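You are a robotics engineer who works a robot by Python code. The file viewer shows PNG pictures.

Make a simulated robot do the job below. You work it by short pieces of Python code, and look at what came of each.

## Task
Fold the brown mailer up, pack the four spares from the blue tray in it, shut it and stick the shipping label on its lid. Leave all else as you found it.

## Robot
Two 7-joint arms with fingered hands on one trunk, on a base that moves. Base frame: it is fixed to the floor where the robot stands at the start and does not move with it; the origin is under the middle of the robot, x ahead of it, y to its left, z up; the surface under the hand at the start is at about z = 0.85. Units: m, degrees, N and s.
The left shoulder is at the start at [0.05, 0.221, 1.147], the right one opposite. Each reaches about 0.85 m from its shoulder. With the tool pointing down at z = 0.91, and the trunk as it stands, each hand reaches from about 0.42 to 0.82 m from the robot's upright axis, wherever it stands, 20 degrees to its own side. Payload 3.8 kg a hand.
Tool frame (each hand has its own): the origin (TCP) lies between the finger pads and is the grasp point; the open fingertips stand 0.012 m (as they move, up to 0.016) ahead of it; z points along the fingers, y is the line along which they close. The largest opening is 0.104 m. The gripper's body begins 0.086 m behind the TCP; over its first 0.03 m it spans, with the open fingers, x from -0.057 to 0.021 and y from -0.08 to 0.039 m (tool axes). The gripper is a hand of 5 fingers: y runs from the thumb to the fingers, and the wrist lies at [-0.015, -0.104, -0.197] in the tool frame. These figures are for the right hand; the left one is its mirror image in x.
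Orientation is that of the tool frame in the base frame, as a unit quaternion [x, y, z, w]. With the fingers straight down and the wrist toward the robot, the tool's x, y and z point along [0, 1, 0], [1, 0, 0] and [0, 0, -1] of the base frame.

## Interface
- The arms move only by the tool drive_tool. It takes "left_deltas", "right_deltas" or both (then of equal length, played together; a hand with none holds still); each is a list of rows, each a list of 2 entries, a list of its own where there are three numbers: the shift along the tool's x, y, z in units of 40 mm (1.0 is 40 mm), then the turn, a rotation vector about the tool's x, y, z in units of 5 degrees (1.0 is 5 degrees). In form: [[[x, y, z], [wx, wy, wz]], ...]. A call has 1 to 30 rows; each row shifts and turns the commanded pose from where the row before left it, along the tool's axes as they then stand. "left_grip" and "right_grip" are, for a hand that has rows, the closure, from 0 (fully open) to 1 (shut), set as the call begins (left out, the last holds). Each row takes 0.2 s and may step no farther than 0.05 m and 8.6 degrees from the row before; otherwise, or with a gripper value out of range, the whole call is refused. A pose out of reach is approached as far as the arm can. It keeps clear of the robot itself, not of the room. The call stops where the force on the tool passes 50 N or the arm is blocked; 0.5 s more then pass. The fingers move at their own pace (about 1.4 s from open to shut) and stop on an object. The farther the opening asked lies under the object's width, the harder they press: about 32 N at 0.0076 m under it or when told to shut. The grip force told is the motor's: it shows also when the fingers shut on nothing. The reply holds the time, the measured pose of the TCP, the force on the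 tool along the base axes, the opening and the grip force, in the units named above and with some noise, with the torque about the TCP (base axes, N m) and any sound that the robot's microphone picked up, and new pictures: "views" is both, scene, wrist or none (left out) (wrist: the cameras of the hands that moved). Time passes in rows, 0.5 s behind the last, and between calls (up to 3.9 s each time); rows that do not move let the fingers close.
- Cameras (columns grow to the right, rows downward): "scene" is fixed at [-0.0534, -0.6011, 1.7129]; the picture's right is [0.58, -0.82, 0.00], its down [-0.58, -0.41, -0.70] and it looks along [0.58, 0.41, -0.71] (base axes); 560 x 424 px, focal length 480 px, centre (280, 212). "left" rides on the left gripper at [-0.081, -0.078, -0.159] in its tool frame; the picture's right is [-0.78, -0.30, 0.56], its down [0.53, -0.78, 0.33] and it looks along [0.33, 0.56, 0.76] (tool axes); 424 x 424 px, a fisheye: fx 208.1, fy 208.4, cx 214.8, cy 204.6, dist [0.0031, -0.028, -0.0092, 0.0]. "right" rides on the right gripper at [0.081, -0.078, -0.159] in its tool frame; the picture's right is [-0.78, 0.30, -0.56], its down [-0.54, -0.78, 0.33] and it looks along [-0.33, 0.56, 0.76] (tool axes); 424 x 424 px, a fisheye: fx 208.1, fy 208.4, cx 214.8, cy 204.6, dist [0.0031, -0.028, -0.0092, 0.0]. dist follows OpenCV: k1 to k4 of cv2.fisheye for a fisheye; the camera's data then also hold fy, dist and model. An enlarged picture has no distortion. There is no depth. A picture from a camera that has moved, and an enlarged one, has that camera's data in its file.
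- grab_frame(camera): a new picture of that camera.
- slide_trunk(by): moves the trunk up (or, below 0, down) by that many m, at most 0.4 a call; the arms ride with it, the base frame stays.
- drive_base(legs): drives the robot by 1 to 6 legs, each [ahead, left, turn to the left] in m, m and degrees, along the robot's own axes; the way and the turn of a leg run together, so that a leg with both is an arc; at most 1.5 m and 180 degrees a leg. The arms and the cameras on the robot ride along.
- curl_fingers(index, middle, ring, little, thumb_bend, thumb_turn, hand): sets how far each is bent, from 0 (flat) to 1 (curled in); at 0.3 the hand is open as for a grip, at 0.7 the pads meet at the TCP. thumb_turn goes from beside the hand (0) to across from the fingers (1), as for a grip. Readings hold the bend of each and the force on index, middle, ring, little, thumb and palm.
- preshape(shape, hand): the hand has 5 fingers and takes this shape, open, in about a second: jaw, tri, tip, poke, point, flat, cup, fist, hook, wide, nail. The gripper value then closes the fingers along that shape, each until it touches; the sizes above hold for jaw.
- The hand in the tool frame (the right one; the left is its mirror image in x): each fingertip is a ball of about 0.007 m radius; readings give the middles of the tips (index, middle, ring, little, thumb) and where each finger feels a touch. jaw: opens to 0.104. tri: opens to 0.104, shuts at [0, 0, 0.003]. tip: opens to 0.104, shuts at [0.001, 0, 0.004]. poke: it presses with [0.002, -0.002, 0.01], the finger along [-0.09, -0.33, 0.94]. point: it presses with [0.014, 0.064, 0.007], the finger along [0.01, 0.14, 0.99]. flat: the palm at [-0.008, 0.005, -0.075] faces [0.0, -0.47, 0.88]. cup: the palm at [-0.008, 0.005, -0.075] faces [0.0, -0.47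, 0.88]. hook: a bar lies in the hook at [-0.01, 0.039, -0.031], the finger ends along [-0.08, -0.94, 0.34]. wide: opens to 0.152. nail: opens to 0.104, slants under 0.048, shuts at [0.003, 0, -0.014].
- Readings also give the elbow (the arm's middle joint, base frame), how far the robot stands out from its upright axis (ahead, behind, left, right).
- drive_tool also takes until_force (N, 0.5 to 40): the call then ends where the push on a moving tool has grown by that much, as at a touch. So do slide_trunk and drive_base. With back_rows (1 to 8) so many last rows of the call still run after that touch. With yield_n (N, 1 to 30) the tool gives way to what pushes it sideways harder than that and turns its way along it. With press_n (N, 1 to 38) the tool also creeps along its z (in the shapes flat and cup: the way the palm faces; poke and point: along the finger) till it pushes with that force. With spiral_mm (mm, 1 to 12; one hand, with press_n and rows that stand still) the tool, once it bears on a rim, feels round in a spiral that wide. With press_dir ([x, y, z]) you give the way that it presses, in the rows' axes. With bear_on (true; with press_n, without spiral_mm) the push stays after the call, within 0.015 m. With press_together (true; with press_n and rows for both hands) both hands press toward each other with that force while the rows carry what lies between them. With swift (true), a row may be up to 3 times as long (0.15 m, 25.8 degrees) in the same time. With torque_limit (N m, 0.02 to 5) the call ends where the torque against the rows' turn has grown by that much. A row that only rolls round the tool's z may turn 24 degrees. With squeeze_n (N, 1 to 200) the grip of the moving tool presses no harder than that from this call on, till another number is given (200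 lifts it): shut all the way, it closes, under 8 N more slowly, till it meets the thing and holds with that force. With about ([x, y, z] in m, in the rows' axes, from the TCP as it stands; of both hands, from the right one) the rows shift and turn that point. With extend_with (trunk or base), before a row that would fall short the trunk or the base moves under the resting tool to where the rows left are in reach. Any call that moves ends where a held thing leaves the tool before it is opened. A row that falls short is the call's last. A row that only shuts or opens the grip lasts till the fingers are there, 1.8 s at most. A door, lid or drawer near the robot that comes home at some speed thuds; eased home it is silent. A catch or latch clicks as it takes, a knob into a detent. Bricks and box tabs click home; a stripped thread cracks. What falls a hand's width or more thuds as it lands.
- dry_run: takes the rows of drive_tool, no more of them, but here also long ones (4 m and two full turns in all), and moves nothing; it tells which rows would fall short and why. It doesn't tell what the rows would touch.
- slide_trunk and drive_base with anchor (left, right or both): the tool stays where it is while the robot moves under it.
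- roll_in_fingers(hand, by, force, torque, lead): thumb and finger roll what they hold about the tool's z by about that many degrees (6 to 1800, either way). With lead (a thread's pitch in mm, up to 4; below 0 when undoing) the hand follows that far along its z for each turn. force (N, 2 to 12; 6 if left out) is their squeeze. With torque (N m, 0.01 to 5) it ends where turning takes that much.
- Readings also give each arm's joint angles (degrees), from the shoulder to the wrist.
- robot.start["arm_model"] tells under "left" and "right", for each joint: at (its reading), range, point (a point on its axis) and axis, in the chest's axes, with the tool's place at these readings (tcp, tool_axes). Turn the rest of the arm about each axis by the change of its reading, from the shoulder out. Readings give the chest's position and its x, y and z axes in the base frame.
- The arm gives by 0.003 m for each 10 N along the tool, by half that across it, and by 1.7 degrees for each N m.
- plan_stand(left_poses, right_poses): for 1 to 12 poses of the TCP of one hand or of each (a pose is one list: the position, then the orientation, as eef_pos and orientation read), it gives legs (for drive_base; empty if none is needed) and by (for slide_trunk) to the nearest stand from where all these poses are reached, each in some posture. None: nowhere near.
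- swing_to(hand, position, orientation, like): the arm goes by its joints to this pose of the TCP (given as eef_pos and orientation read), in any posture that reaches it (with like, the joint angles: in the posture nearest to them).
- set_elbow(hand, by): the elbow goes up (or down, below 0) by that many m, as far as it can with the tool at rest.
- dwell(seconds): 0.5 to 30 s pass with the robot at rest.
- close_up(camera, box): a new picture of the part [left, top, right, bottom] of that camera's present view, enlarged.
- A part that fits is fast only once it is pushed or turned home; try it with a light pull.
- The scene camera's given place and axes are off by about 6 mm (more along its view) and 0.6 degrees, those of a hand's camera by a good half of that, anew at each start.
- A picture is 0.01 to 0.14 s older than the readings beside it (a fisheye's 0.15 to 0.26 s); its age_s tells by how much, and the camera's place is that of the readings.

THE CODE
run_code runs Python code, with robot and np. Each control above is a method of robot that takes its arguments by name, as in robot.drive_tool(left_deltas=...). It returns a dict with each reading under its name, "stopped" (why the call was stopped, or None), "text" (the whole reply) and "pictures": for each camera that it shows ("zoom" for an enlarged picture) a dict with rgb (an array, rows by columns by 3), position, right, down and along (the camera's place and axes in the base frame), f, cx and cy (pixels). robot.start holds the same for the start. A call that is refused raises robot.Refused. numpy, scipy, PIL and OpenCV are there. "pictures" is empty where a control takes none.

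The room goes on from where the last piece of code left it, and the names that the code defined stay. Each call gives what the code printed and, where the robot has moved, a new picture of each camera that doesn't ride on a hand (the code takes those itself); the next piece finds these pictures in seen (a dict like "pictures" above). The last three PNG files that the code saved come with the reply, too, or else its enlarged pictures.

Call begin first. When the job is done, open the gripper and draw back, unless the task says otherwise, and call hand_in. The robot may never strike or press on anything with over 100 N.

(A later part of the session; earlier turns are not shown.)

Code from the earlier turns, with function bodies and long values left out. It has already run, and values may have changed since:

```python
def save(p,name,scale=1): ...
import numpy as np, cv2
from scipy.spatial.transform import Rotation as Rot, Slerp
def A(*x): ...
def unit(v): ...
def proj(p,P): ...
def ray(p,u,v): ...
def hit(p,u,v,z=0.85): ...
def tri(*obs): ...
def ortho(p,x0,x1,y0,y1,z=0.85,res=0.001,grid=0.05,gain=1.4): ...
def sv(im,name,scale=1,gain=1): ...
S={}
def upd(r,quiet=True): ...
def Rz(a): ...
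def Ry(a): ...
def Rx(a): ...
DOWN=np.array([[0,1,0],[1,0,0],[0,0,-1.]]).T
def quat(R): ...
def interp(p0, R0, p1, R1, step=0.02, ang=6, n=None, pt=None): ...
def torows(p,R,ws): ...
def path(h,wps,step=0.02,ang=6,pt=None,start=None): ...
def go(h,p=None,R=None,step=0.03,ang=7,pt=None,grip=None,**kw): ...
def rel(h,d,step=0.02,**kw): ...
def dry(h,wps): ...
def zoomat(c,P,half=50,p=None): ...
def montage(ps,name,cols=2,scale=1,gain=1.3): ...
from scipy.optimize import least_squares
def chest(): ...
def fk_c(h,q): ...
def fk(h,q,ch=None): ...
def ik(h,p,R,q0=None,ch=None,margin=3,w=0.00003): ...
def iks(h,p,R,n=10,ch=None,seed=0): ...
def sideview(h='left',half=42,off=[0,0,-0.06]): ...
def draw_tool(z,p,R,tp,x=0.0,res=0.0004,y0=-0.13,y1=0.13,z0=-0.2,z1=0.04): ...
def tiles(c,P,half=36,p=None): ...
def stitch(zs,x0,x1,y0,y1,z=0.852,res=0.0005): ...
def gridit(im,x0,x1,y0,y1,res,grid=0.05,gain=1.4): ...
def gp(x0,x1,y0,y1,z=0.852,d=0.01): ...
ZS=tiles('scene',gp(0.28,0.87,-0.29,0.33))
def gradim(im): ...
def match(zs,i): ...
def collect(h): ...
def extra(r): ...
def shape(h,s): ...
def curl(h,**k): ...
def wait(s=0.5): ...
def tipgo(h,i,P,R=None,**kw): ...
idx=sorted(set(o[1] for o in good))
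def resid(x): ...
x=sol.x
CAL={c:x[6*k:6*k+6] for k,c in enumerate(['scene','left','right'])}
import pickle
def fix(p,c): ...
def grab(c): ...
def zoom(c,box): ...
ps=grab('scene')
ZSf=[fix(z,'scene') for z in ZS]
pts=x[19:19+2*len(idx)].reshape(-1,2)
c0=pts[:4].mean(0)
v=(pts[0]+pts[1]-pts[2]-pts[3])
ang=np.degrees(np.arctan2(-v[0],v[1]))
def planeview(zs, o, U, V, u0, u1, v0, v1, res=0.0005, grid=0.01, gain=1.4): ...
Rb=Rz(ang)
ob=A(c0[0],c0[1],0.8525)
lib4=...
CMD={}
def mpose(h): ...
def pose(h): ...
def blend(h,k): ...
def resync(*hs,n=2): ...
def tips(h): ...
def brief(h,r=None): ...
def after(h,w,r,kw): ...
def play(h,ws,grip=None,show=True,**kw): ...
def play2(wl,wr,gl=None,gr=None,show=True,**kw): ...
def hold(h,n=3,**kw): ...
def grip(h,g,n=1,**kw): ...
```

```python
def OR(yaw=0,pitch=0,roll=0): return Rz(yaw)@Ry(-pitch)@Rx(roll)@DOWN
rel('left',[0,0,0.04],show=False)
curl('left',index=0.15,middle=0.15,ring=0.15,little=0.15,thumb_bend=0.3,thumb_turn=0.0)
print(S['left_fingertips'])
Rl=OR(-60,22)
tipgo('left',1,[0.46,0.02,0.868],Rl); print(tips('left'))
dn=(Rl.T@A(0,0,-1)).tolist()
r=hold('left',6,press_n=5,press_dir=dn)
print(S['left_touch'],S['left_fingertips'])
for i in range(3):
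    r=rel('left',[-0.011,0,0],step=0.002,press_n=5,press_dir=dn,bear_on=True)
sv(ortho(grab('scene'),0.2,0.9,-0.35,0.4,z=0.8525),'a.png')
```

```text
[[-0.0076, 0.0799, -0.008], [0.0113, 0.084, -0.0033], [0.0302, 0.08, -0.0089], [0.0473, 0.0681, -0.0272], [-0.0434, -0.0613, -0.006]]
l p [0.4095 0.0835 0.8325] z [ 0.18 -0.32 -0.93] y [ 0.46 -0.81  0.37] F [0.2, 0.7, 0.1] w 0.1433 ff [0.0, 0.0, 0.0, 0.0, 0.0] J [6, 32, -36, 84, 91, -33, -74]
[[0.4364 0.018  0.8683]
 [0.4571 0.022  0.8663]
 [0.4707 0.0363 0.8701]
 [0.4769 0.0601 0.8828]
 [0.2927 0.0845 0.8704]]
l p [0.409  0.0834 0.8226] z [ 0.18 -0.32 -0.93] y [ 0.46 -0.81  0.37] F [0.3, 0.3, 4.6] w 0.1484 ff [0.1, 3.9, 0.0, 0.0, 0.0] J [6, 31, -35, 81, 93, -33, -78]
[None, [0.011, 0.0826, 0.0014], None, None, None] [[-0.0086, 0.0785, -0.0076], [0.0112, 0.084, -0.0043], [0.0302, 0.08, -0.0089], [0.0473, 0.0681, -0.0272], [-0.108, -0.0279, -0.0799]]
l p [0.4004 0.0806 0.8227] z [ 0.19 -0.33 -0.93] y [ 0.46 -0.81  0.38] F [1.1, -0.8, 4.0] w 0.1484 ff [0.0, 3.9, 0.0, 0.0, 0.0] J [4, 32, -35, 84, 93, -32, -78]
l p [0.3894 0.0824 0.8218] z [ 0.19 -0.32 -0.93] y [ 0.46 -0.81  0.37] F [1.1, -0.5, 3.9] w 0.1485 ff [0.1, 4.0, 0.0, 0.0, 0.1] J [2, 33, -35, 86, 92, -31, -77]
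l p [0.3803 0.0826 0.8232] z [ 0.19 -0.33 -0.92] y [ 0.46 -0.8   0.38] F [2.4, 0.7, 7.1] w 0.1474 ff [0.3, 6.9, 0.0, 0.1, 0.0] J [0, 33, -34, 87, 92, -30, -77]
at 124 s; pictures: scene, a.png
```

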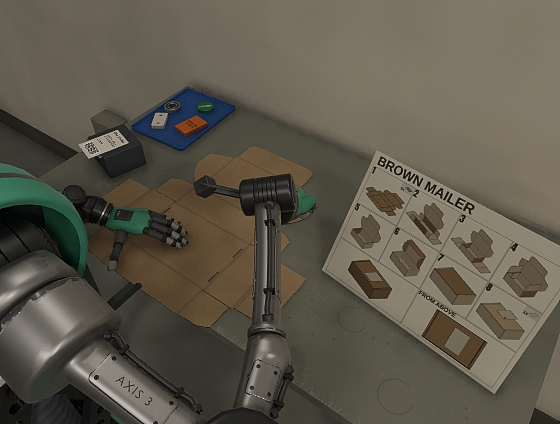

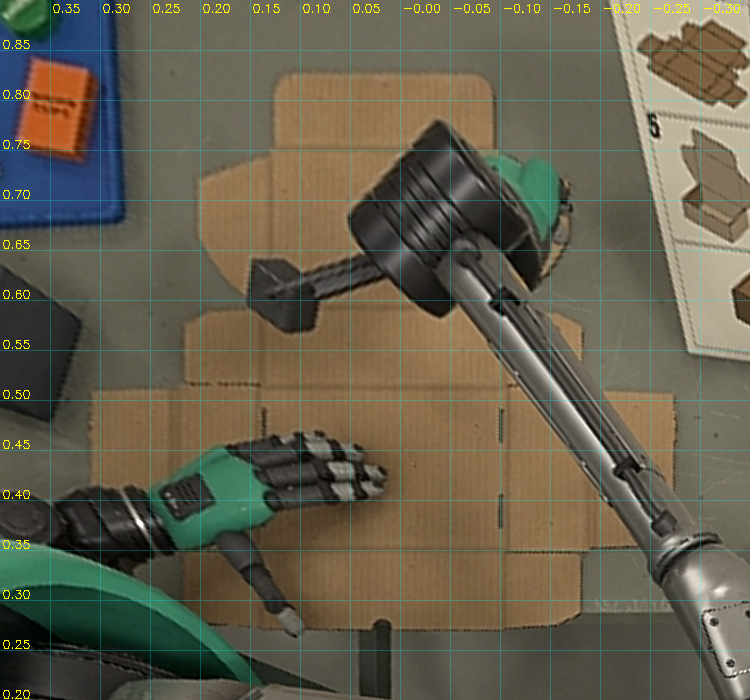

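```python
r=rel('left',[-0.022,0,0],step=0.004,press_n=7,press_dir=dn)
rel('left',[0,0,0.05],show=False)
def curl(h,settle=1.0,**k):
    r=upd(robot.curl_fingers(hand=h,**k)); extra(r)
    if settle: wait(settle)
    return r
go('left',[0.45,0.09,0.92],OR(-80))
shape('left','jaw'); grip('left',0.5)
# model of the blank
def Tm(R=np.eye(3),t=(0,0,0)):
    T=np.eye(4); T[:3,:3]=R; T[:3,3]=t; return T
def hinge(pt,axis,a):
    R=Rot.from_rotvec(np.radians(a)*A(axis)).as_matrix(); return Tm(R,A(pt)-R@A(pt))
BOX=dict(x=0.425,y=0.02,yaw=0,z=0.8525,pitch=0,roll=0,F=0,B=0,L=0,T=0,FL=0,FR=0,BL=0,BR=0,SL=0,SR=0,PL=0,PR=0,IL=0,IR=0,DL=0,DR=0)
def frames(b):
    T0=Tm(Rz(b['yaw'])@Ry(b['pitch'])@Rx(b['roll']),(b['x'],b['y'],b['z'])); f={'floor':T0}; zh=-0.001
    f['F']=T0@hinge((-0.0805,0,zh),(0,1,0),b['F']); f['B']=T0@hinge((0.0805,0,zh),(0,-1,0),b['B'])
    f['L']=f['B']@hinge((0.161,0,zh),(0,-1,0),b['L']); f['T']=f['L']@hinge((0.319,0,zh),(0,-1,0),b['T'])
    for n,s in (('L',1),('R',-1)):
        ax=(s,0,0)
        f['F'+n]=f['F']@hinge((0,s*0.1225,zh),ax,b['F'+n]); f['B'+n]=f['B']@hinge((0,s*0.1225,zh),ax,b['B'+n])
        f['D'+n]=f['L']@hinge((0,s*0.115,zh),ax,b['D'+n])
        f['S'+n]=T0@hinge((0,s*0.125,zh),ax,b['S'+n]); f['P'+n]=f['S'+n]@hinge((0,s*0.206,zh),ax,b['P'+n]); f['I'+n]=f['P'+n]@hinge((0,s*0.212,zh),ax,b['I'+n])
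    return f
def rect(a0,a1,b0,b1): return [(a0,b0),(a1,b0),(a1,b1),(a0,b1)]
POLY=[('floor',rect(-.0805,.0805,-.125,.125)),('F',rect(-.161,-.0805,-.1225,.1225)),('B',rect(.0805,.161,-.1225,.1225)),('L',rect(.161,.319,-.115,.115)),
      ('T',[(.319,-.11),(.372,-.11),(.387,-.103),(.394,-.088),(.394,.088),(.387,.103),(.372,.11),(.319,.11)])]
for n,s in (('L',1),('R',-1)):
    ear=[(.084,.1225),(.084,.194),(.088,.1985),(.143,.1985),(.155,.174),(.159,.1225)]
    POLY+=[('B'+n,[(a,s*b) for a,b in ear]),('F'+n,[(-a,s*b) for a,b in ear]),('S'+n,rect(-.082,.082,s*.125,s*.206)),('P'+n,rect(-.078,.078,s*.206,s*.212)),
      ('I'+n,[(a,s*b) for a,b in [(-.078,.212),(-.074,.29),(-.058,.29),(-.056,.293),(-.029,.293),(-.027,.29),(.027,.29),(.029,.293),(.056,.293),(.058,.29),(.074,.29),(.078,.212)]]),
      ('D'+n,[(a,s*b) for a,b in [(.163,.115),(.166,.127),(.18,.149),(.2,.167),(.23,.1855),(.287,.1855),(.312,.115)]]),
      ('floor',rect(.026,.059,s*.116,s*.1205)),('floor',rect(-.059,-.026,s*.116,s*.1205))]
def bp(panel,a,b,c=0,box=None):
    return (frames(BOX if box is None else box)[panel]@A(a,b,c,1))[:3]
def overlay(p,box=None,scale=2,gain=1.4,pts=None,only=None):
    f=frames(BOX if box is None else box)
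    im=np.clip(cv2.resize(p['rgb'].astype(np.uint8),None,fx=scale,fy=scale,interpolation=cv2.INTER_CUBIC)*gain,0,255).astype(np.uint8); ov=im.copy()
    for n,pl in POLY:
        if only is not None and n not in only: continue
        Q=np.array([(f[n]@A(a,b,0,1))[:3] for a,b in pl]); Q=np.vstack([Q,Q[:1]])
        D=np.vstack([np.linspace(Q[i],Q[i+1],8) for i in range(len(Q)-1)]); uv=(proj(p,D)+0.5)*scale-0.5
        for i in range(len(uv)-1):
            if np.abs(uv[i:i+2]).max()<5000: cv2.line(ov,tuple(np.round(uv[i]).astype(int)),tuple(np.round(uv[i+1]).astype(int)),(0,255,255),1,cv2.LINE_AA)
    if pts is not None:
        for u in (proj(p,np.array(pts))+0.5)*scale-0.5:
            if np.abs(u).max()<5000: cv2.circle(ov,tuple(np.round(u).astype(int)),3,(255,0,0),-1)
    return cv2.addWeighted(ov,0.55,im,0.45,0)
zs=tiles('scene',gp(0.26,0.6,-0.28,0.32),half=60)
sv(planeview(zs,A(0,0,0.8525),A(1,0,0),A(0,1,0),0.24,0.62,-0.3,0.34,res=0.0005,grid=0.02),'a.png')
```

```text
l p [0.3544 0.0791 0.8195] z [ 0.19 -0.33 -0.93] y [ 0.46 -0.8   0.38] F [-1.8, -2.6, 5.2] w 0.149 ff [0.2, 4.4, 0.1, 0.1, 0.0] J [-3, 35, -34, 91, 93, -29, -78]
l p [0.449  0.0895 0.9162] z [-0.01  0.01 -1.  ] y [ 0.17 -0.99 -0.01] F [0.6, -1.0, 0.2] w 0.1484 ff [0.0, 0.1, 0.0, 0.0, 0.1] J [32, 32, -46, 85, 72, -65, -53]
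l p [0.4484 0.0903 0.918 ] z [-0.01  0.01 -1.  ] y [ 0.17 -0.98 -0.01] F [-0.3, -0.2, -0.2] w 0.0516 ff [0.0, 0.1, 0.0, 0.0, 0.0] J [32, 32, -46, 85, 72, -64, -53]
at 130 s; pictures: scene, a.png
```

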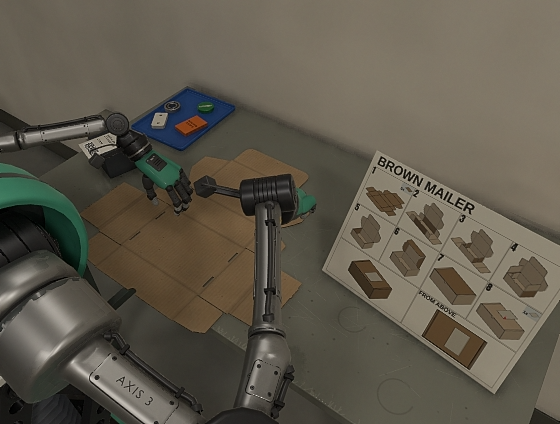

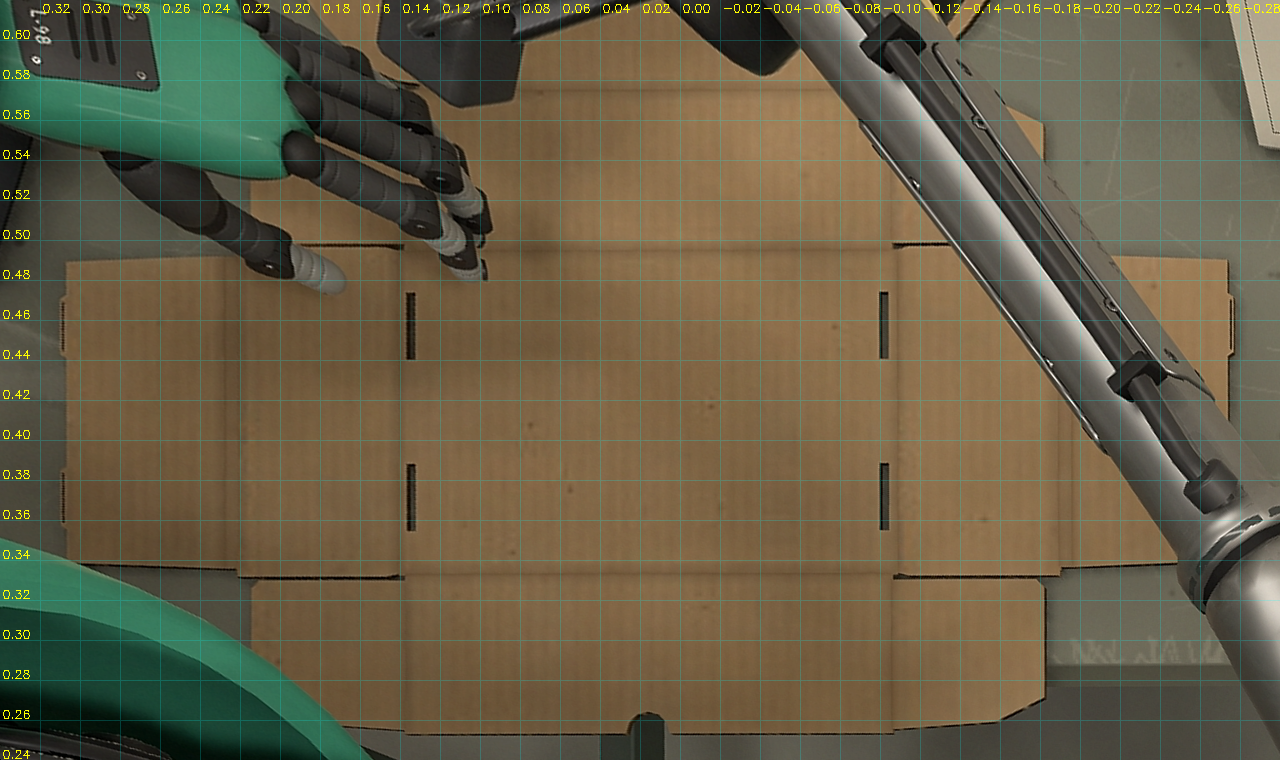

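```python
BOX.update(x=0.4145,y=0.016,yaw=0)
go('left',[0.45,0.085,0.872],OR(-85))
hold('left',6,press_n=10,bear_on=True)
go('right',[0.33,-0.2,1.0],OR(25,10))
shape('right','nail'); grip('right',0.55); print(S['right_fingertips'])
curl('right',index=0,middle=0,ring=0,little=0); print(S['right_fingertips'],S['right_bend'])
th=A(S['right_fingertips'][4])
def wallpt(panel,phi,r,b,off=0.009):
    bx=dict(BOX); bx[panel]=phi
    return bp(panel,(-1 if panel=='F' else 1)*(0.0805+r),b,-off,bx)
for R in [OR(25,20),OR(40,20),OR(40,15)]:
    print(dry('right',[(wallpt('F',ph,0.066,-0.085)-R@th,R) for ph in (-10,0,45,90,120)]))
```

```text
l p [0.4499 0.0874 0.8721] z [-0.  0. -1.] y [ 0.09 -1.   -0.  ] F [0.6, -0.5, 0.7] w 0.0515 ff [0.0, 0.1, 0.0, 0.0, 0.0] J [32, 28, -47, 74, 75, -63, -65]
l p [0.4491 0.0868 0.864 ] z [ 0. -0. -1.] y [ 0.09 -1.    0.  ] F [0.0, 0.8, 10.4] w 0.0522 ff [4.3, 0.9, 0.1, 0.0, 5.2] J [32, 27, -47, 73, 75, -62, -66]
r p [ 0.3302 -0.2039  0.9999] z [ 0.16  0.07 -0.98] y [0.89 0.41 0.17] F [0.1, 0.4, 0.2] w 0.1036 ff [0.1, 0.0, 0.0, 0.1, 0.0] J [-34, 55, 0, 139, 30, -44, 18]
r p [ 0.3305 -0.2035  0.9999] z [ 0.16  0.07 -0.98] y [0.89 0.41 0.17] F [0.1, 0.4, 0.1] w 0.0449 ff [0.0, 0.0, 0.0, 0.0, 0.0] J [-34, 54, 0, 139, 30, -44, 18]
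[[0.0006, 0.0288, -0.0139], [-0.0094, -0.0039, -0.0476], [-0.0255, -0.0071, -0.0561], [-0.0354, -0.0081, -0.0617], [0.0011, -0.0299, -0.0139]]
[[0.0114, 0.0844, -0.0176], [-0.0105, 0.065, -0.0085], [-0.0289, 0.0545, -0.0129], [-0.0451, 0.0412, -0.025], [0.0009, -0.0308, -0.0152]] [0.12, 0.28, 0.36, 0.47, 0.39, 1.0]
every row is in reach
right fingertips at the last pose, as now bent (base frame): [[0.453, -0.011, 0.954], [0.448, -0.037, 0.938], [0.445, -0.059, 0.939], [0.438, -0.08, 0.947], [0.359, -0.067, 0.912]]
every row is in reach
right fingertips at the last pose, as now bent (base frame): [[0.436, 0.011, 0.954], [0.437, -0.015, 0.939], [0.441, -0.037, 0.939], [0.439, -0.06, 0.947], [0.36, -0.067, 0.912]]
every row is in reach
right fingertips at the last pose, as now bent (base frame): [[0.438, 0.013, 0.944], [0.439, -0.014, 0.93], [0.442, -0.036, 0.931], [0.441, -0.058, 0.941], [0.36, -0.067, 0.912]]
at 139 s; pictures: scene
```

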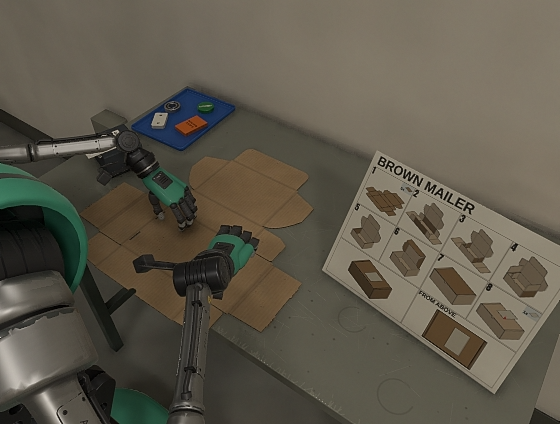

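```python
def curl(h,n=3,**k):
    prev=None
    for i in range(n):
        r=upd(robot.curl_fingers(hand=h,**k)); extra(r)
        cur=A(S[h+'_fingertips'])
        if prev is not None and np.abs(cur-prev).max()<0.002: break
        prev=cur
    return r
curl('right',index=0,middle=0,ring=0,little=0); print(S['right_fingertips'],S['right_bend'])
th=A(S['right_fingertips'][4]); Rr=OR(28,22)
P=wallpt('F',-5,0.064,-0.085); print(P)
tipgo('right',4,[0.225,P[1]-0.03,0.90],Rr)
tipgo('right',4,[0.225,P[1]-0.02,0.833],Rr,step=0.01)
tipgo('right',4,[P[0],P[1],0.835],Rr,step=0.01); print(tips('right'))
montage([overlay(grab('right')),overlay(grab('left'))],'a.png',gain=1)
```

```text
[[0.0119, 0.0955, -0.025], [-0.0122, 0.1063, -0.0201], [-0.0332, 0.0988, -0.0242], [-0.0529, 0.0763, -0.035], [0.0009, -0.0308, -0.0152]] [0.01, 0.0, 0.0, 0.0, 0.39, 1.0]
[ 0.2709 -0.069   0.838 ]
r p [ 0.2558 -0.0862  0.8952] z [ 0.33  0.18 -0.93] y [0.82 0.44 0.38] F [0.6, 0.7, -0.2] w 0.1123 ff [0.0, 0.0, 0.0, 0.0, 0.0] J [-44, 26, -20, 126, -6, -18, 11]
r p [ 0.256  -0.0717  0.8308] z [ 0.33  0.18 -0.93] y [0.82 0.44 0.38] F [-0.7, -0.1, -1.0] w 0.1123 ff [0.1, 0.0, 0.0, 0.0, 0.1] J [-39, 20, -23, 112, -9, -9, 10]
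r p [ 0.2997 -0.0516  0.8309] z [ 0.33  0.18 -0.93] y [0.82 0.44 0.38] F [-3.6, -2.2, -0.4] w 0.1133 ff [0.0, 0.0, 0.1, 0.0, 4.2] J [-30, 18, -26, 108, -7, -14, 10]
[[ 0.3638 -0.0037  0.8899]
 [ 0.3857 -0.0194  0.8894]
 [ 0.3881 -0.0419  0.8904]
 [ 0.3755 -0.071   0.892 ]
 [ 0.2691 -0.067   0.8334]]
at 148 s; pictures: scene, a.png
```

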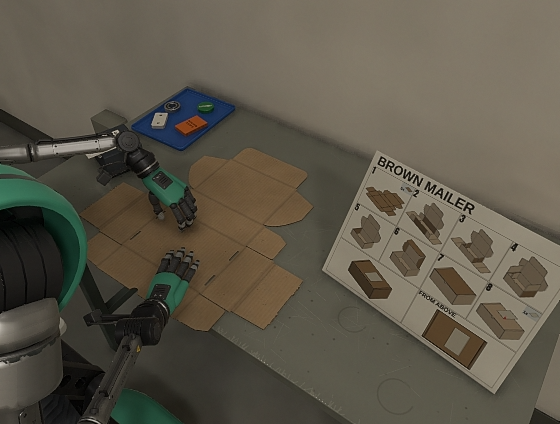

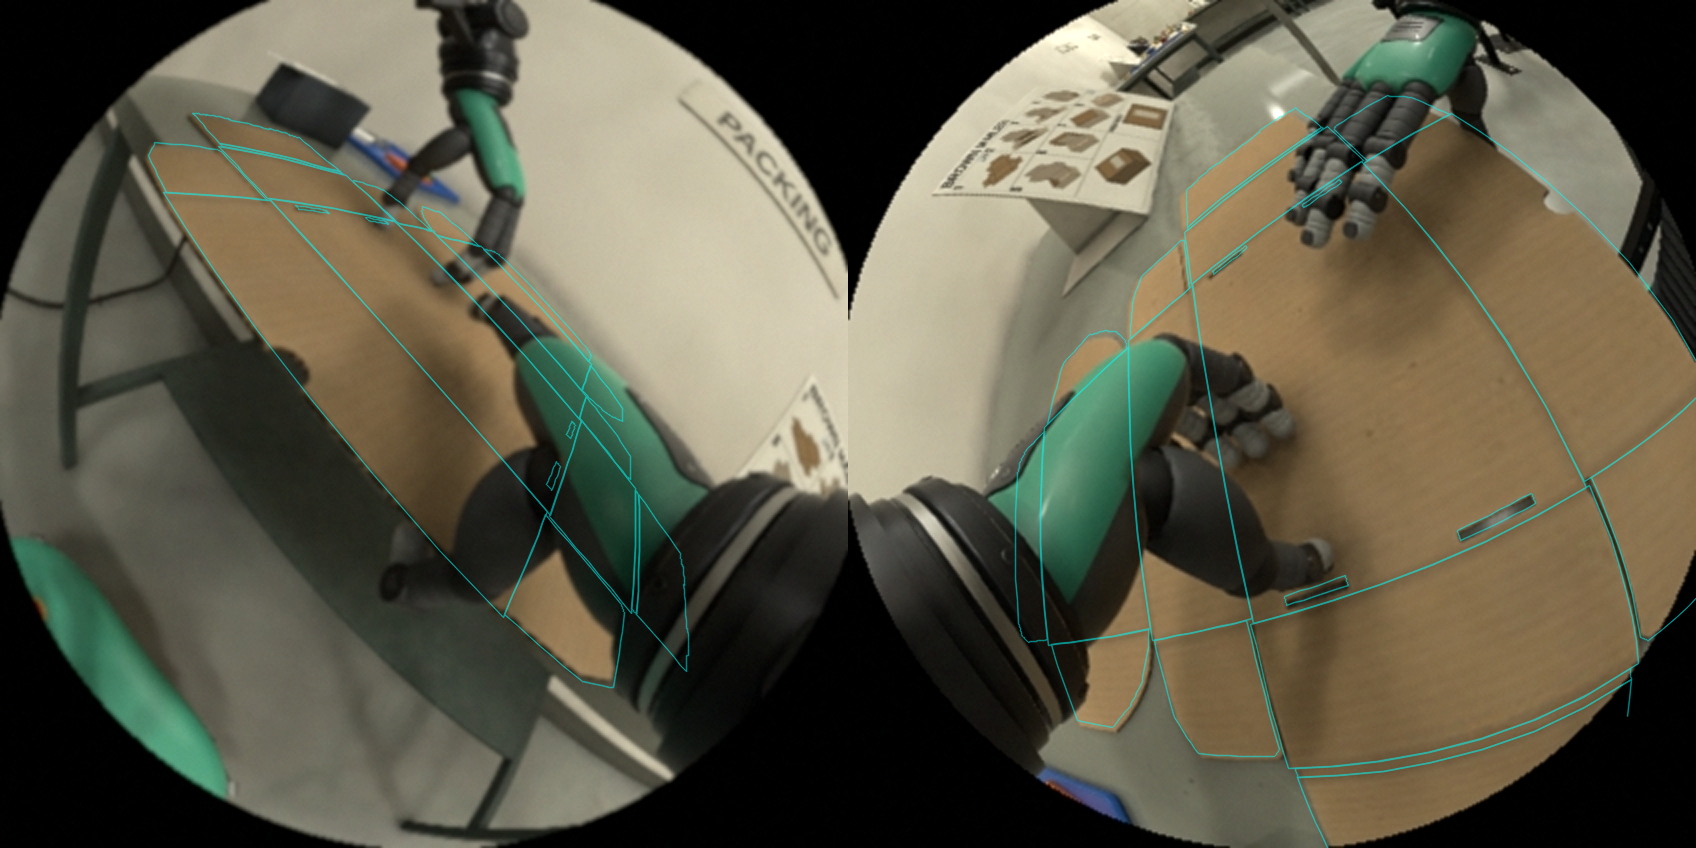

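```python
def tippath(h,t,Ps,Rs,step=0.006):
    t=A(t); Rs=[Rs]*len(Ps) if isinstance(Rs,np.ndarray) and Rs.ndim==2 else Rs
    return path(h,[(A(P)-R@t,R) for P,R in zip(Ps,Rs)],step=step,pt=t)
rel('right',[-0.005,0,0])
for a0,a1 in [(0,20),(20,45)]:
    play('right',tippath('right',th,[wallpt('F',ph,0.069,-0.085) for ph in np.arange(a0,a1+1,5)],Rr)+[])
    print(S.get('right_touch'),S['left_force'])
BOX['F']=45
montage([overlay(grab('right')),overlay(grab('left'))],'a.png',gain=1)
```

```text
r p [ 0.2974 -0.0503  0.8315] z [ 0.33  0.18 -0.93] y [0.82 0.44 0.38] F [0.0, -0.7, 0.1] w 0.1125 ff [0.0, 0.0, 0.0, 0.0, 0.0] J [-30, 18, -26, 108, -8, -14, 10]
r p [ 0.2959 -0.0521  0.8634] z [ 0.33  0.18 -0.93] y [0.82 0.44 0.38] F [-1.1, 1.1, -2.4] w 0.1131 ff [0.0, 0.0, 0.1, 0.1, 2.9] J [-32, 20, -25, 115, -7, -19, 10]
[None, None, None, None, [0.0005, -0.0278, -0.0188]] [-0.7, -0.8, 11.0]
r p [ 0.3069 -0.0542  0.8915] z [ 0.33  0.18 -0.93] y [0.82 0.44 0.38] F [-3.1, -2.0, -3.1] w 0.1141 ff [0.1, 0.0, 0.0, 0.0, 4.5] J [-31, 22, -26, 120, -5, -24, 10]
[None, None, None, None, [-0.0004, -0.0281, -0.0178]] [2.9, 1.4, 10.3]
at 154 s; pictures: scene, a.png
```

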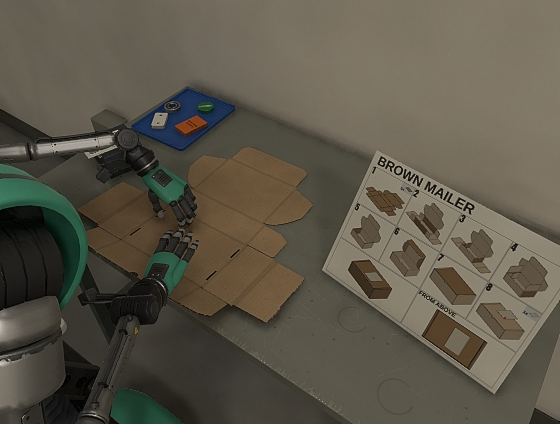

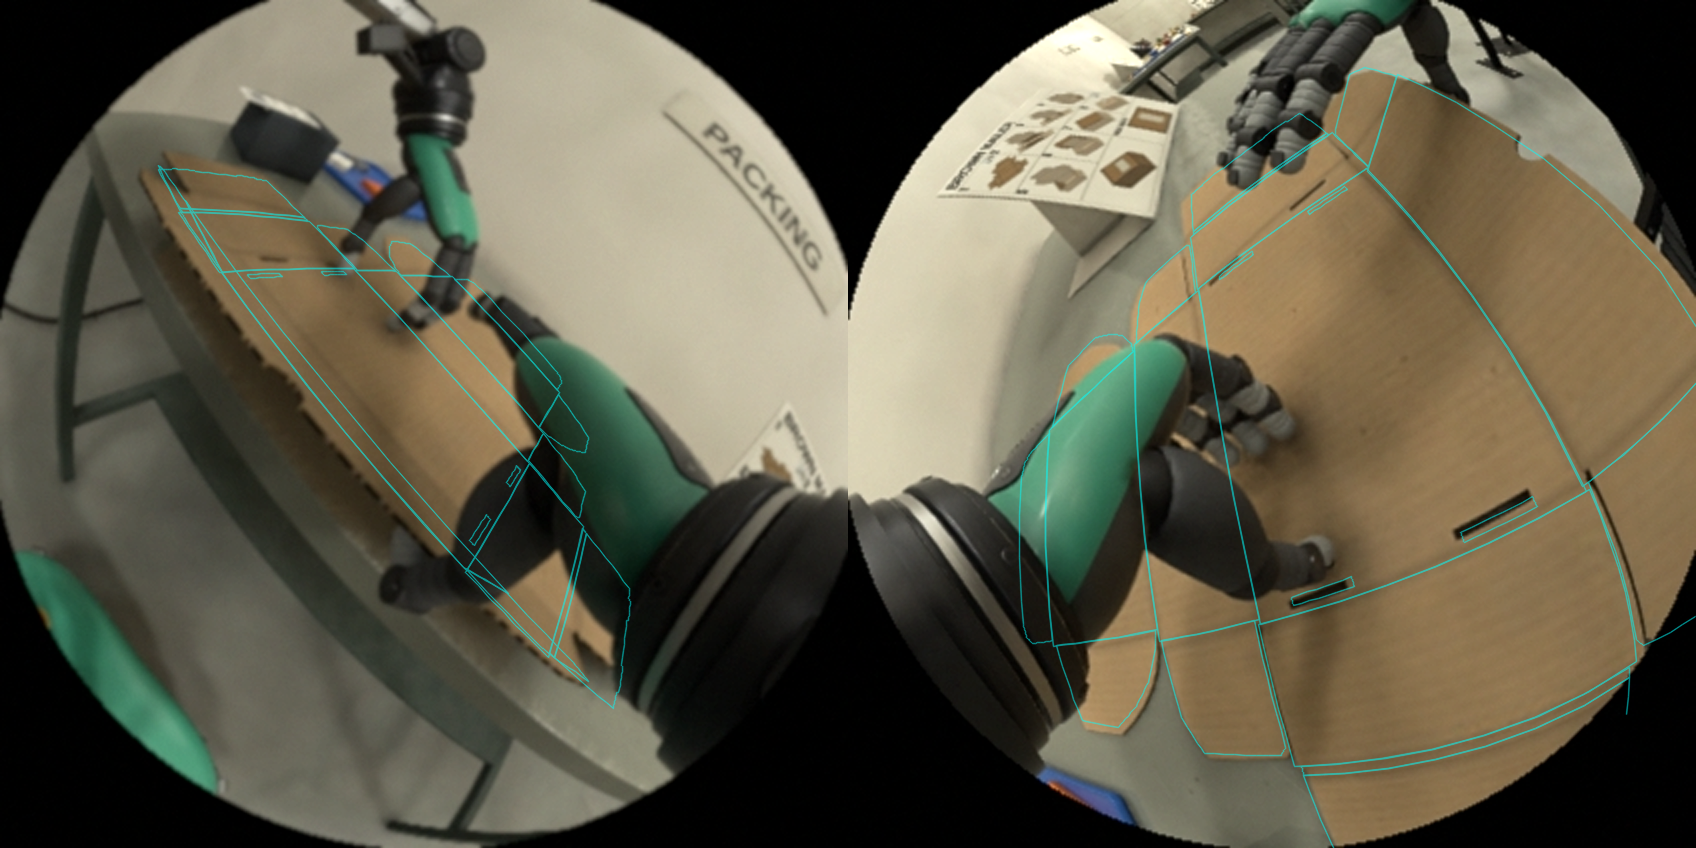

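```python
play('right',tippath('right',th,[wallpt('F',ph,0.071,-0.085) for ph in np.arange(45,9,-5)],Rr))
rel('left',[0,0,0.008],show=False)
rel('left',[-0.02,-0.01,0])
hold('left',8,press_n=20,bear_on=True)
BOX['F']=20
montage([overlay(grab('right')),overlay(grab('left'))],'a.png',gain=1)
sv(overlay(zoomat('scene',bp('floor',-0.08,-0.1),70)),'b.png')
```

```text
r p [ 0.2935 -0.0527  0.8539] z [ 0.33  0.18 -0.93] y [0.82 0.44 0.38] F [1.0, -0.2, -1.0] w 0.1125 ff [0.1, 0.0, 0.0, 0.0, 1.8] J [-32, 20, -25, 113, -7, -17, 10]
l p [0.4284 0.0783 0.8673] z [-0.  0. -1.] y [ 0.09 -1.   -0.  ] F [-0.5, 0.1, -0.1] w 0.0531 ff [0.8, 0.0, 0.0, 0.1, 0.1] J [29, 29, -48, 80, 72, -62, -62]
l p [0.4288 0.0768 0.864 ] z [ 0. -0. -1.] y [ 0.09 -1.    0.  ] F [-2.7, 3.3, 20.2] w 0.0511 ff [9.6, 5.1, 0.0, 0.1, 4.8] J [29, 28, -47, 78, 73, -61, -63]
at 161 s; pictures: scene, a.png, b.png
```

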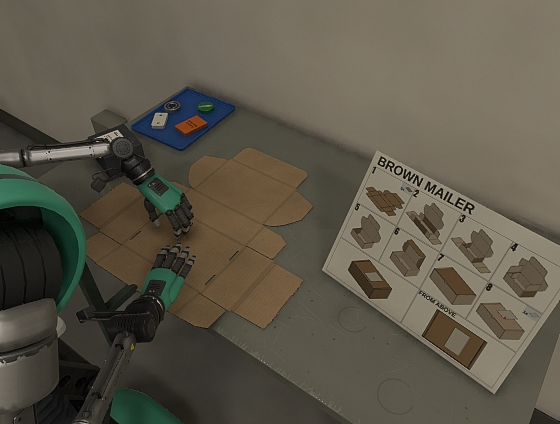

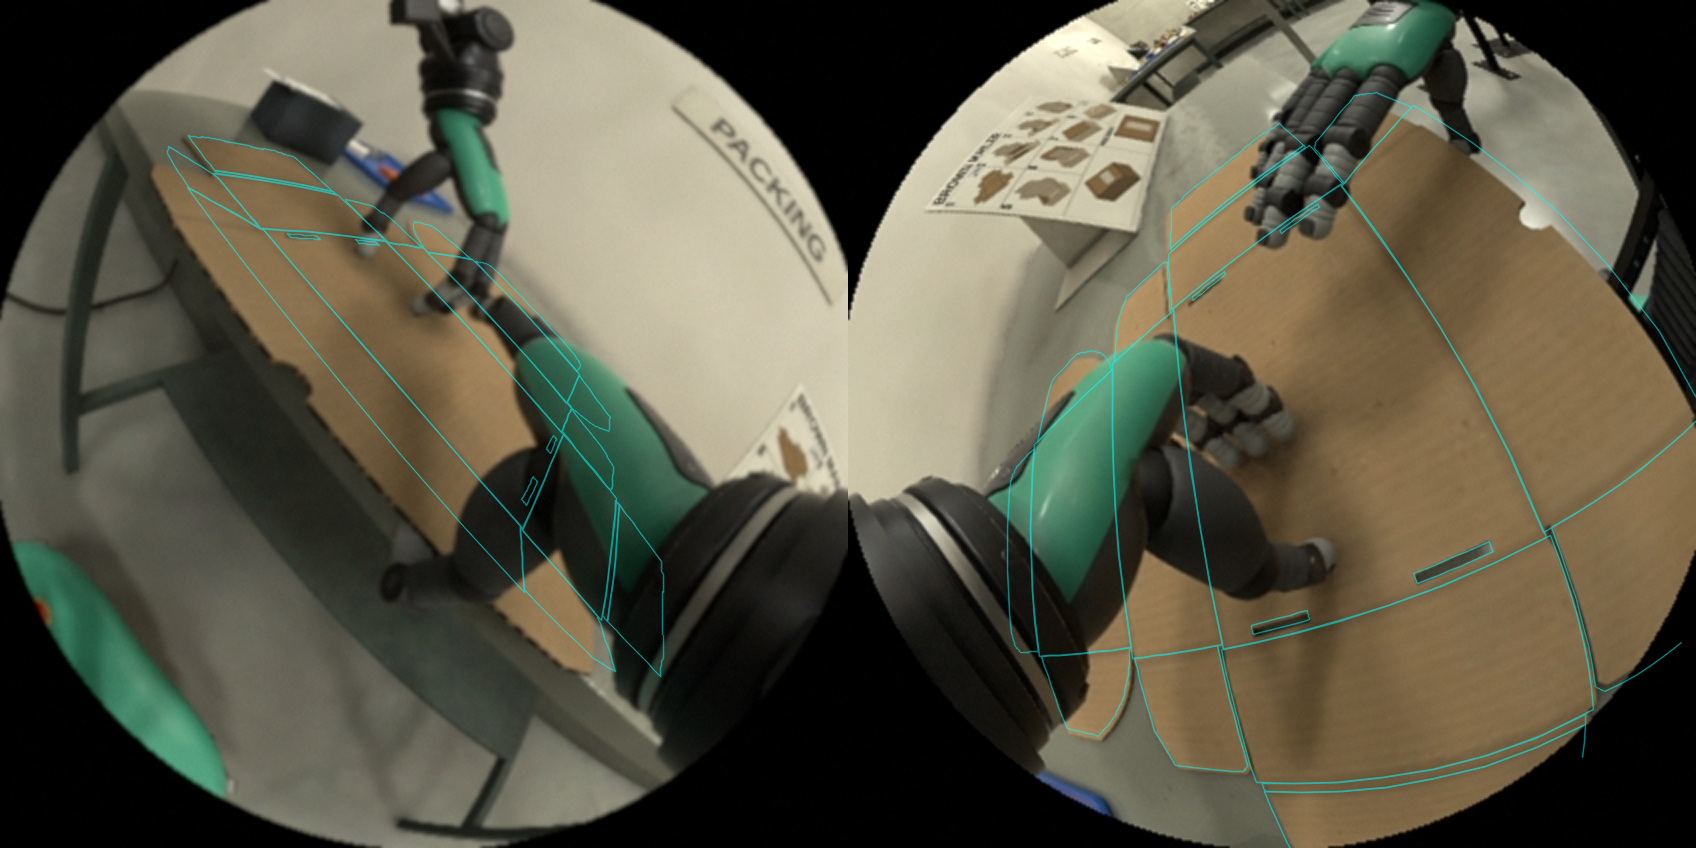

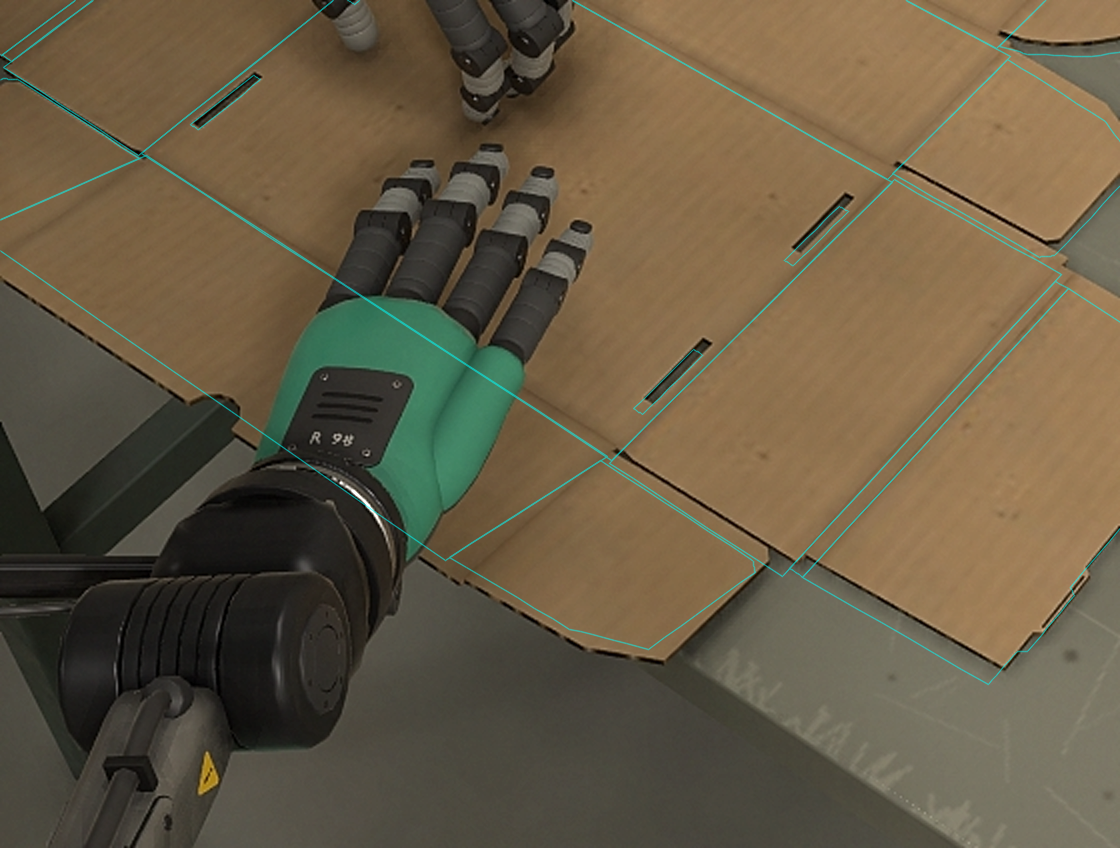

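```python
BOX.update(x=0.417,y=0.016,yaw=1.0)
def fold_log(phs,r=0.069,b=-0.085,R=None):
    for a0,a1 in zip(phs[:-1],phs[1:]):
        play('right',tippath('right',th,[wallpt('F',ph,r,b) for ph in np.linspace(a0,a1,4)[1:]],Rr if R is None else R)+[],show=False)
        print(a1,'F',S['right_force'],'ff',S['right_finger forces'],'touch',(S.get('right_touch') or [None]*5)[4],'L',S['left_force'])
fold_log([10,25,40,55,70,85,100])
BOX['F']=100
montage([overlay(grab('right')),overlay(grab('left'))],'a.png',gain=1)
sv(overlay(zoomat('scene',bp('floor',-0.08,-0.1),70)),'b.png')
```

```text
25 F [-1.7, 1.1, -4.0] ff [0.1, 0.0, 0.0, 0.1, 4.1, 0.0] touch [0.0007, -0.0271, -0.0186] L [-1.0, 0.2, 20.9]
40 F [-2.3, -0.6, -4.2] ff [0.0, 0.0, 0.1, 0.2, 4.5, 0.0] touch [0.0004, -0.0277, -0.0181] L [-0.2, 0.4, 19.5]
55 F [-1.9, -0.7, -4.5] ff [0.0, 0.0, 0.0, 0.0, 4.3, 0.1] touch [-0.0003, -0.0271, -0.016] L [-1.3, 1.1, 19.1]
70 F [-2.0, 0.2, -2.2] ff [0.0, 0.0, 0.1, 0.0, 4.0, 0.0] touch [-0.0002, -0.0265, -0.0134] L [0.2, -1.4, 19.4]
85 F [-3.5, -0.9, -2.1] ff [0.0, 0.1, 0.0, 0.0, 4.0, 0.1] touch [-0.0008, -0.027, -0.0084] L [-0.5, -0.4, 21.4]
100 F [-2.9, -0.3, -0.8] ff [0.1, 0.0, 0.0, 0.1, 3.7, 0.0] touch [-0.001, -0.0281, -0.0046] L [0.5, -0.2, 19.6]
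at 171 s; pictures: scene, a.png, b.png
```

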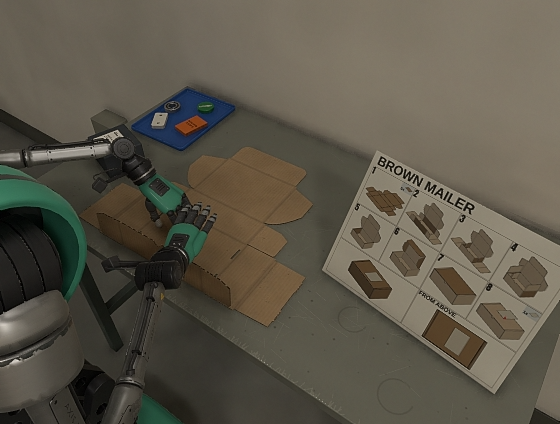

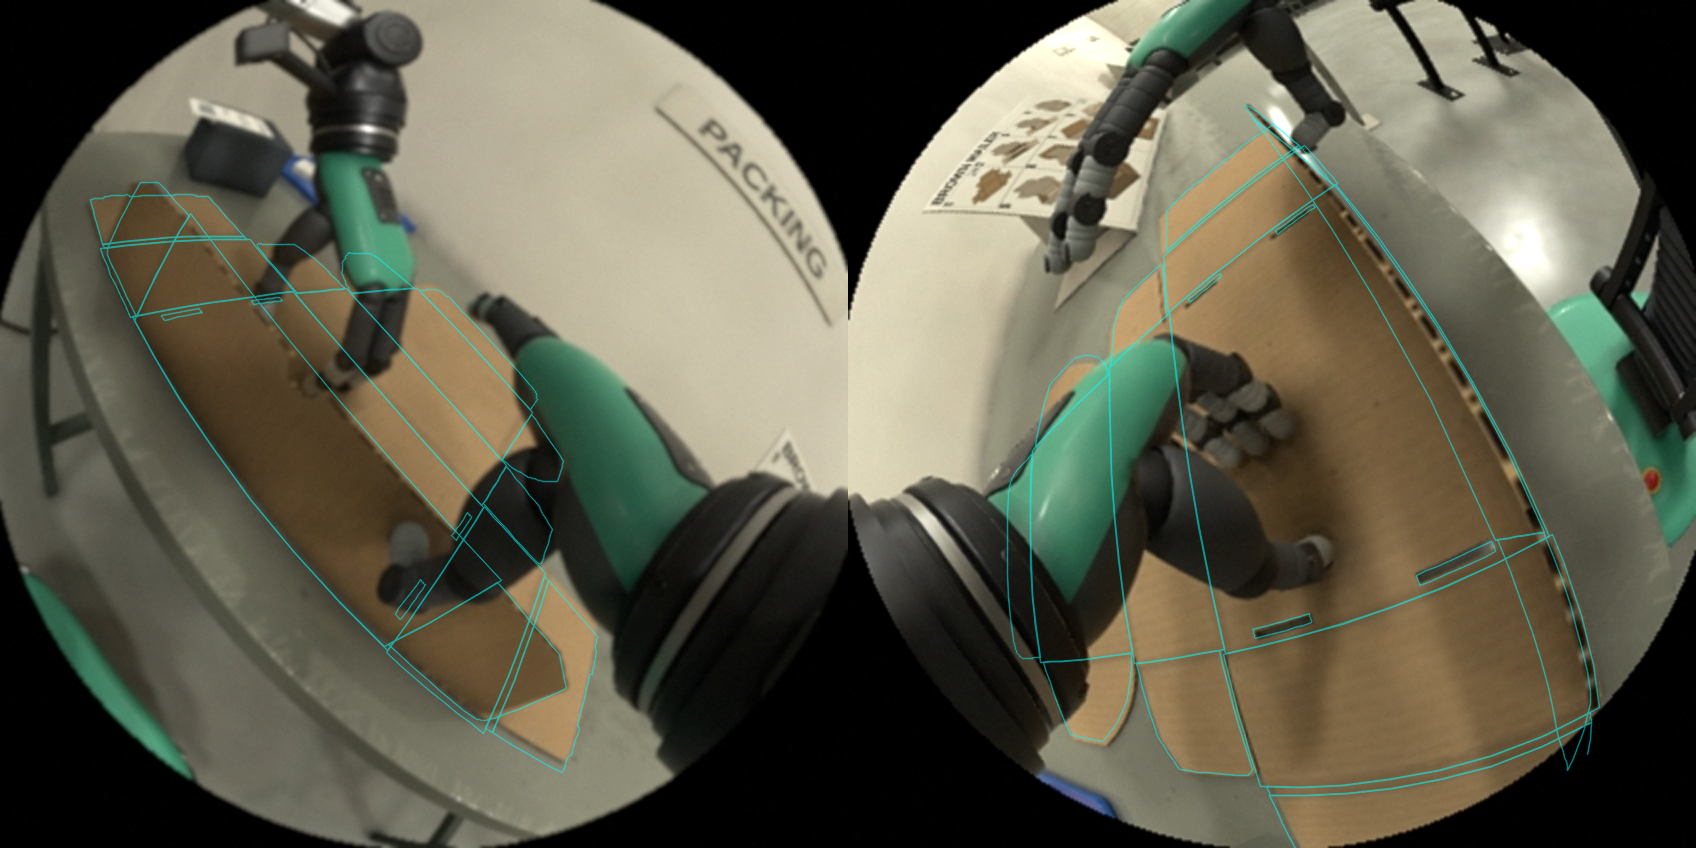

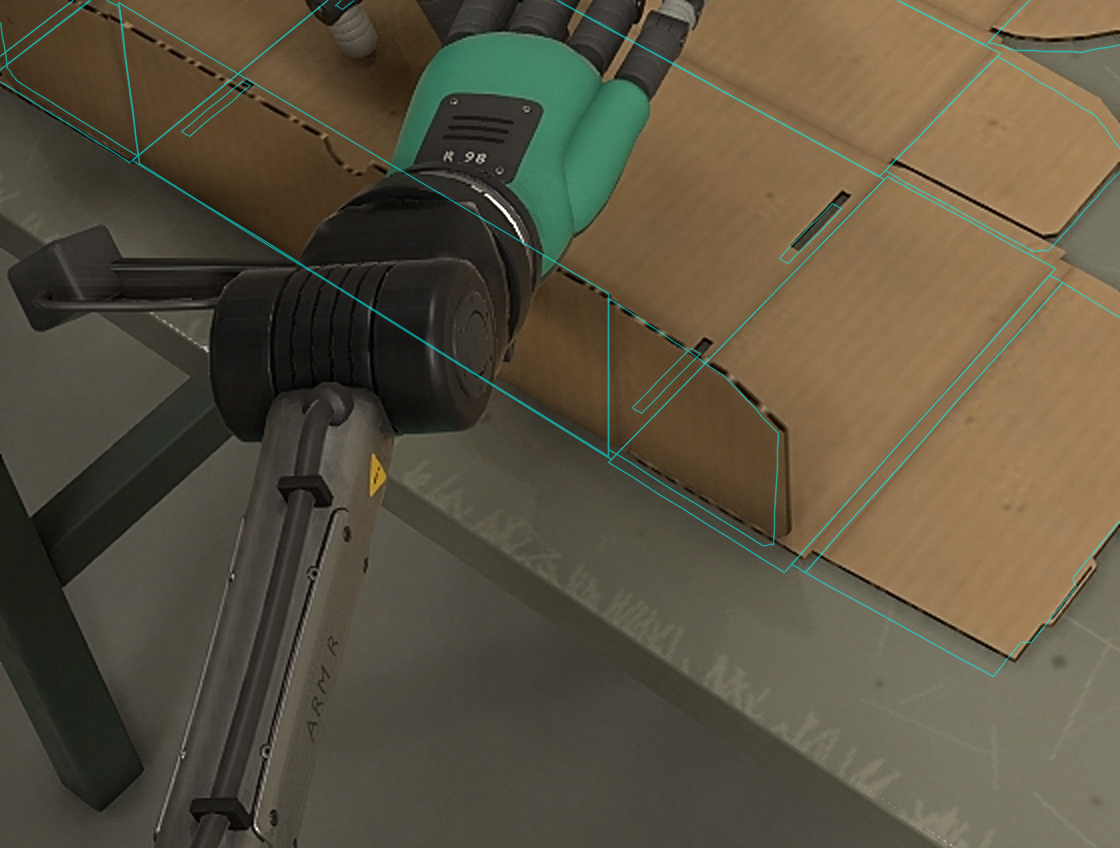

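```python
lib5=r'''
from matplotlib.path import Path as MPath
'''
try:
    exec(lib5)
except Exception as e: print('no mpl')
def inpoly(P,poly):
    x,y=P[:,0],P[:,1]; ins=np.zeros(len(P),bool); n=len(poly)
    for i in range(n):
        (x1,y1),(x2,y2)=poly[i],poly[(i+1)%n]
        if y1==y2: continue
        ins^=((y1>y)!=(y2>y))&(x<(x2-x1)*(y-y1)/(y2-y1)+x1)
    return ins
EDG=[]
for k,(n,pl) in enumerate(POLY):
    for i in range(len(pl)):
        a,b=A(pl[i]),A(pl[(i+1)%len(pl)]); L=np.linalg.norm(b-a)
        if L<0.008: continue
        m=max(1,int(L/0.006))
        for t in (np.arange(m)+0.5)/m: EDG.append((n,np.r_[a+(b-a)*t,-0.001,1],np.r_[(b-a)/L,0,0]))
EN=np.array([e[0] for e in EDG]); EP=np.array([e[1] for e in EDG]); ET=np.array([e[2] for e in EDG])
def edgepts(b):
    f=frames(b); P=np.zeros((len(EP),3)); T=P.copy()
    for n in f:
        k=EN==n; P[k]=(EP[k]@f[n].T)[:,:3]; T[k]=(ET[k]@f[n].T)[:,:3]
    return P,T,f
def visible(P,f,o):
    vis=np.ones(len(P),bool)
    for n,pl in POLY:
        if n=='floor' and abs(pl[0][1])<0.121: continue
        Ti=np.linalg.inv(f[n]); ol=Ti[:3,:3]@o+Ti[:3,3]+A(0,0,0.001); Pl=P@Ti[:3,:3].T+Ti[:3,3]+A(0,0,0.001)
        s=ol[2]/(ol[2]-Pl[:,2]+1e-12); X=ol+(Pl-ol)*s[:,None]
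        vis&=~((s>0)&(s<1)&(np.abs(Pl[:,2])>0.0025)&inpoly(X[:,:2],pl))
    return vis
def isbrown(c):
    c=c.astype(float)+1; return (c[...,0]/c[...,1]>1.13)&(c[...,0]/c[...,1]<1.65)&(c[...,1]/c[...,2]>1.15)&(c[...,0]>25)
def fit(pics,free,box=None,rng=(0.012,0.008,0.005,0.003,0.003),only=None,show=True):
    b=dict(BOX if box is None else box); sc=np.array([0.001 if k in 'xyz' else 1.0 for k in free])
    ims=[cv2.GaussianBlur(p['rgb'].astype(np.float32),(0,0),0.8) for p in pics]
    for rg in rng:
        P,T,f=edgepts(b); data=[]
        for p,im in zip(pics,ims):
            o=A(p['position']); H,W=im.shape[:2]; uv=proj(p,P); t=proj(p,P+T*0.001)-uv
            k=visible(P,f,o)&(uv[:,0]>4)&(uv[:,0]<W-5)&(uv[:,1]>4)&(uv[:,1]<H-5)&(np.linalg.norm(t,axis=1)>1e-6)
            if only is not None: k&=np.isin(EN,only)
            k=np.where(k)[0]
            if len(k)==0: continue
            t=t[k]/np.linalg.norm(t[k],axis=1)[:,None]; nr=np.stack([-t[:,1],t[:,0]],1)
            ppm=p['f']/np.linalg.norm(P[k]-o,axis=1); s=np.linspace(-1,1,41)
            span=np.maximum(rg*ppm,3)
            Q=(uv[k][:,None]+nr[:,None]*(s[None]*span[:,None])[...,None]).astype(np.float32)
            d=np.maximum(1.0,0.0012*ppm)[:,None,None]*nr[:,None]
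            def samp(Q): 
                Q=Q.astype(np.float32); return cv2.remap(im,Q[...,0],Q[...,1],cv2.INTER_LINEAR,borderMode=cv2.BORDER_REPLICATE)
            c1,c2=samp(Q-d),samp(Q+d); c3,c4=samp(Q-2*d),samp(Q+2*d)
            g=np.linalg.norm(np.log(c1+15)-np.log(c2+15),axis=-1); g=np.minimum(g,0.35)+0.1*g
            g=g*(isbrown(c3)|isbrown(c4))*(1-0.4*s**2)
            j=g.argmax(1); ok=(g.max(1)>0.10)&(j>0)&(j<40)
            data.append((p,k[ok],nr[ok],Q[np.arange(len(k)),j][ok],ppm[ok]))
        x0=np.array([b[k] for k in free],float)
        def res(x):
            bb=dict(b); bb.update(zip(free,x0+x*sc)); P,_,_=edgepts(bb)
            return np.concatenate([((proj(p,P[k])-Q)*nr).sum(1)/ppm*1000 for p,k,nr,Q,ppm in data]+[x*0.05])
        s_=least_squares(res,np.zeros(len(free)),loss='cauchy',f_scale=max(1.0,rg*150),max_nfev=15,diff_step=None)
        b.update(zip(free,[float(v) for v in x0+s_.x*sc]))
    if show: print('fit',{k:round(b[k],4 if k in 'xyz' else 1) for k in free},'n',len(s_.fun),'med',round(float(np.median(np.abs(s_.fun))),2))
    return b
def views(P=None,half=75):
    P=bp('floor',0,0,0.04) if P is None else P
    return [zoomat('scene',P,half,ps),grab('left'),grab('right')]
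def showfit(pics,name='a.png',box=None,scale=1.5):
    montage([overlay(p,box,scale) for p in pics],name,cols=len(pics) if len(pics)<4 else 2,gain=1)
V=views(); BOX.update(fit(V,['x','y','yaw','F']))
fold_log([100,90,80,70,60,50],r=0.067)
BOX['F']=65
V=views(); BOX.update(fit(V,['x','y','yaw','F'])); showfit(V)
```

```text
no mpl
fit {'x': 0.42, 'y': 0.0149, 'yaw': 2.4, 'F': 95.3} n 2084 med 0.69
90 F [-1.3, 1.1, -0.1] ff [0.0, 0.0, 0.0, 0.0, 2.4, 0.0] touch [-0.0009, -0.0269, -0.0061] L [0.4, 0.3, 20.6]
80 F [-1.0, 0.4, 0.2] ff [0.0, 0.0, 0.0, 0.0, 1.6, 0.0] touch [-0.0014, -0.026, -0.0071] L [0.8, -0.4, 19.4]
70 F [-1.6, -0.2, 0.5] ff [0.1, 0.1, 0.1, 0.0, 1.3, 0.0] touch [-0.0011, -0.0253, -0.0137] L [-0.4, -0.5, 20.0]
60 F [-0.4, 1.1, 0.4] ff [0.0, 0.0, 0.0, 0.0, 0.1, 0.1] touch [-0.0011, -0.0253, -0.0137] L [0.7, -0.1, 20.5]
50 F [-0.5, -0.9, 0.0] ff [0.0, 0.0, 0.1, 0.0, 0.0, 0.0] touch [-0.0011, -0.0253, -0.0137] L [0.4, 0.4, 19.0]
fit {'x': 0.4223, 'y': 0.0146, 'yaw': 2.6, 'F': 59.5} n 2131 med 0.92
at 177 s; pictures: scene
```

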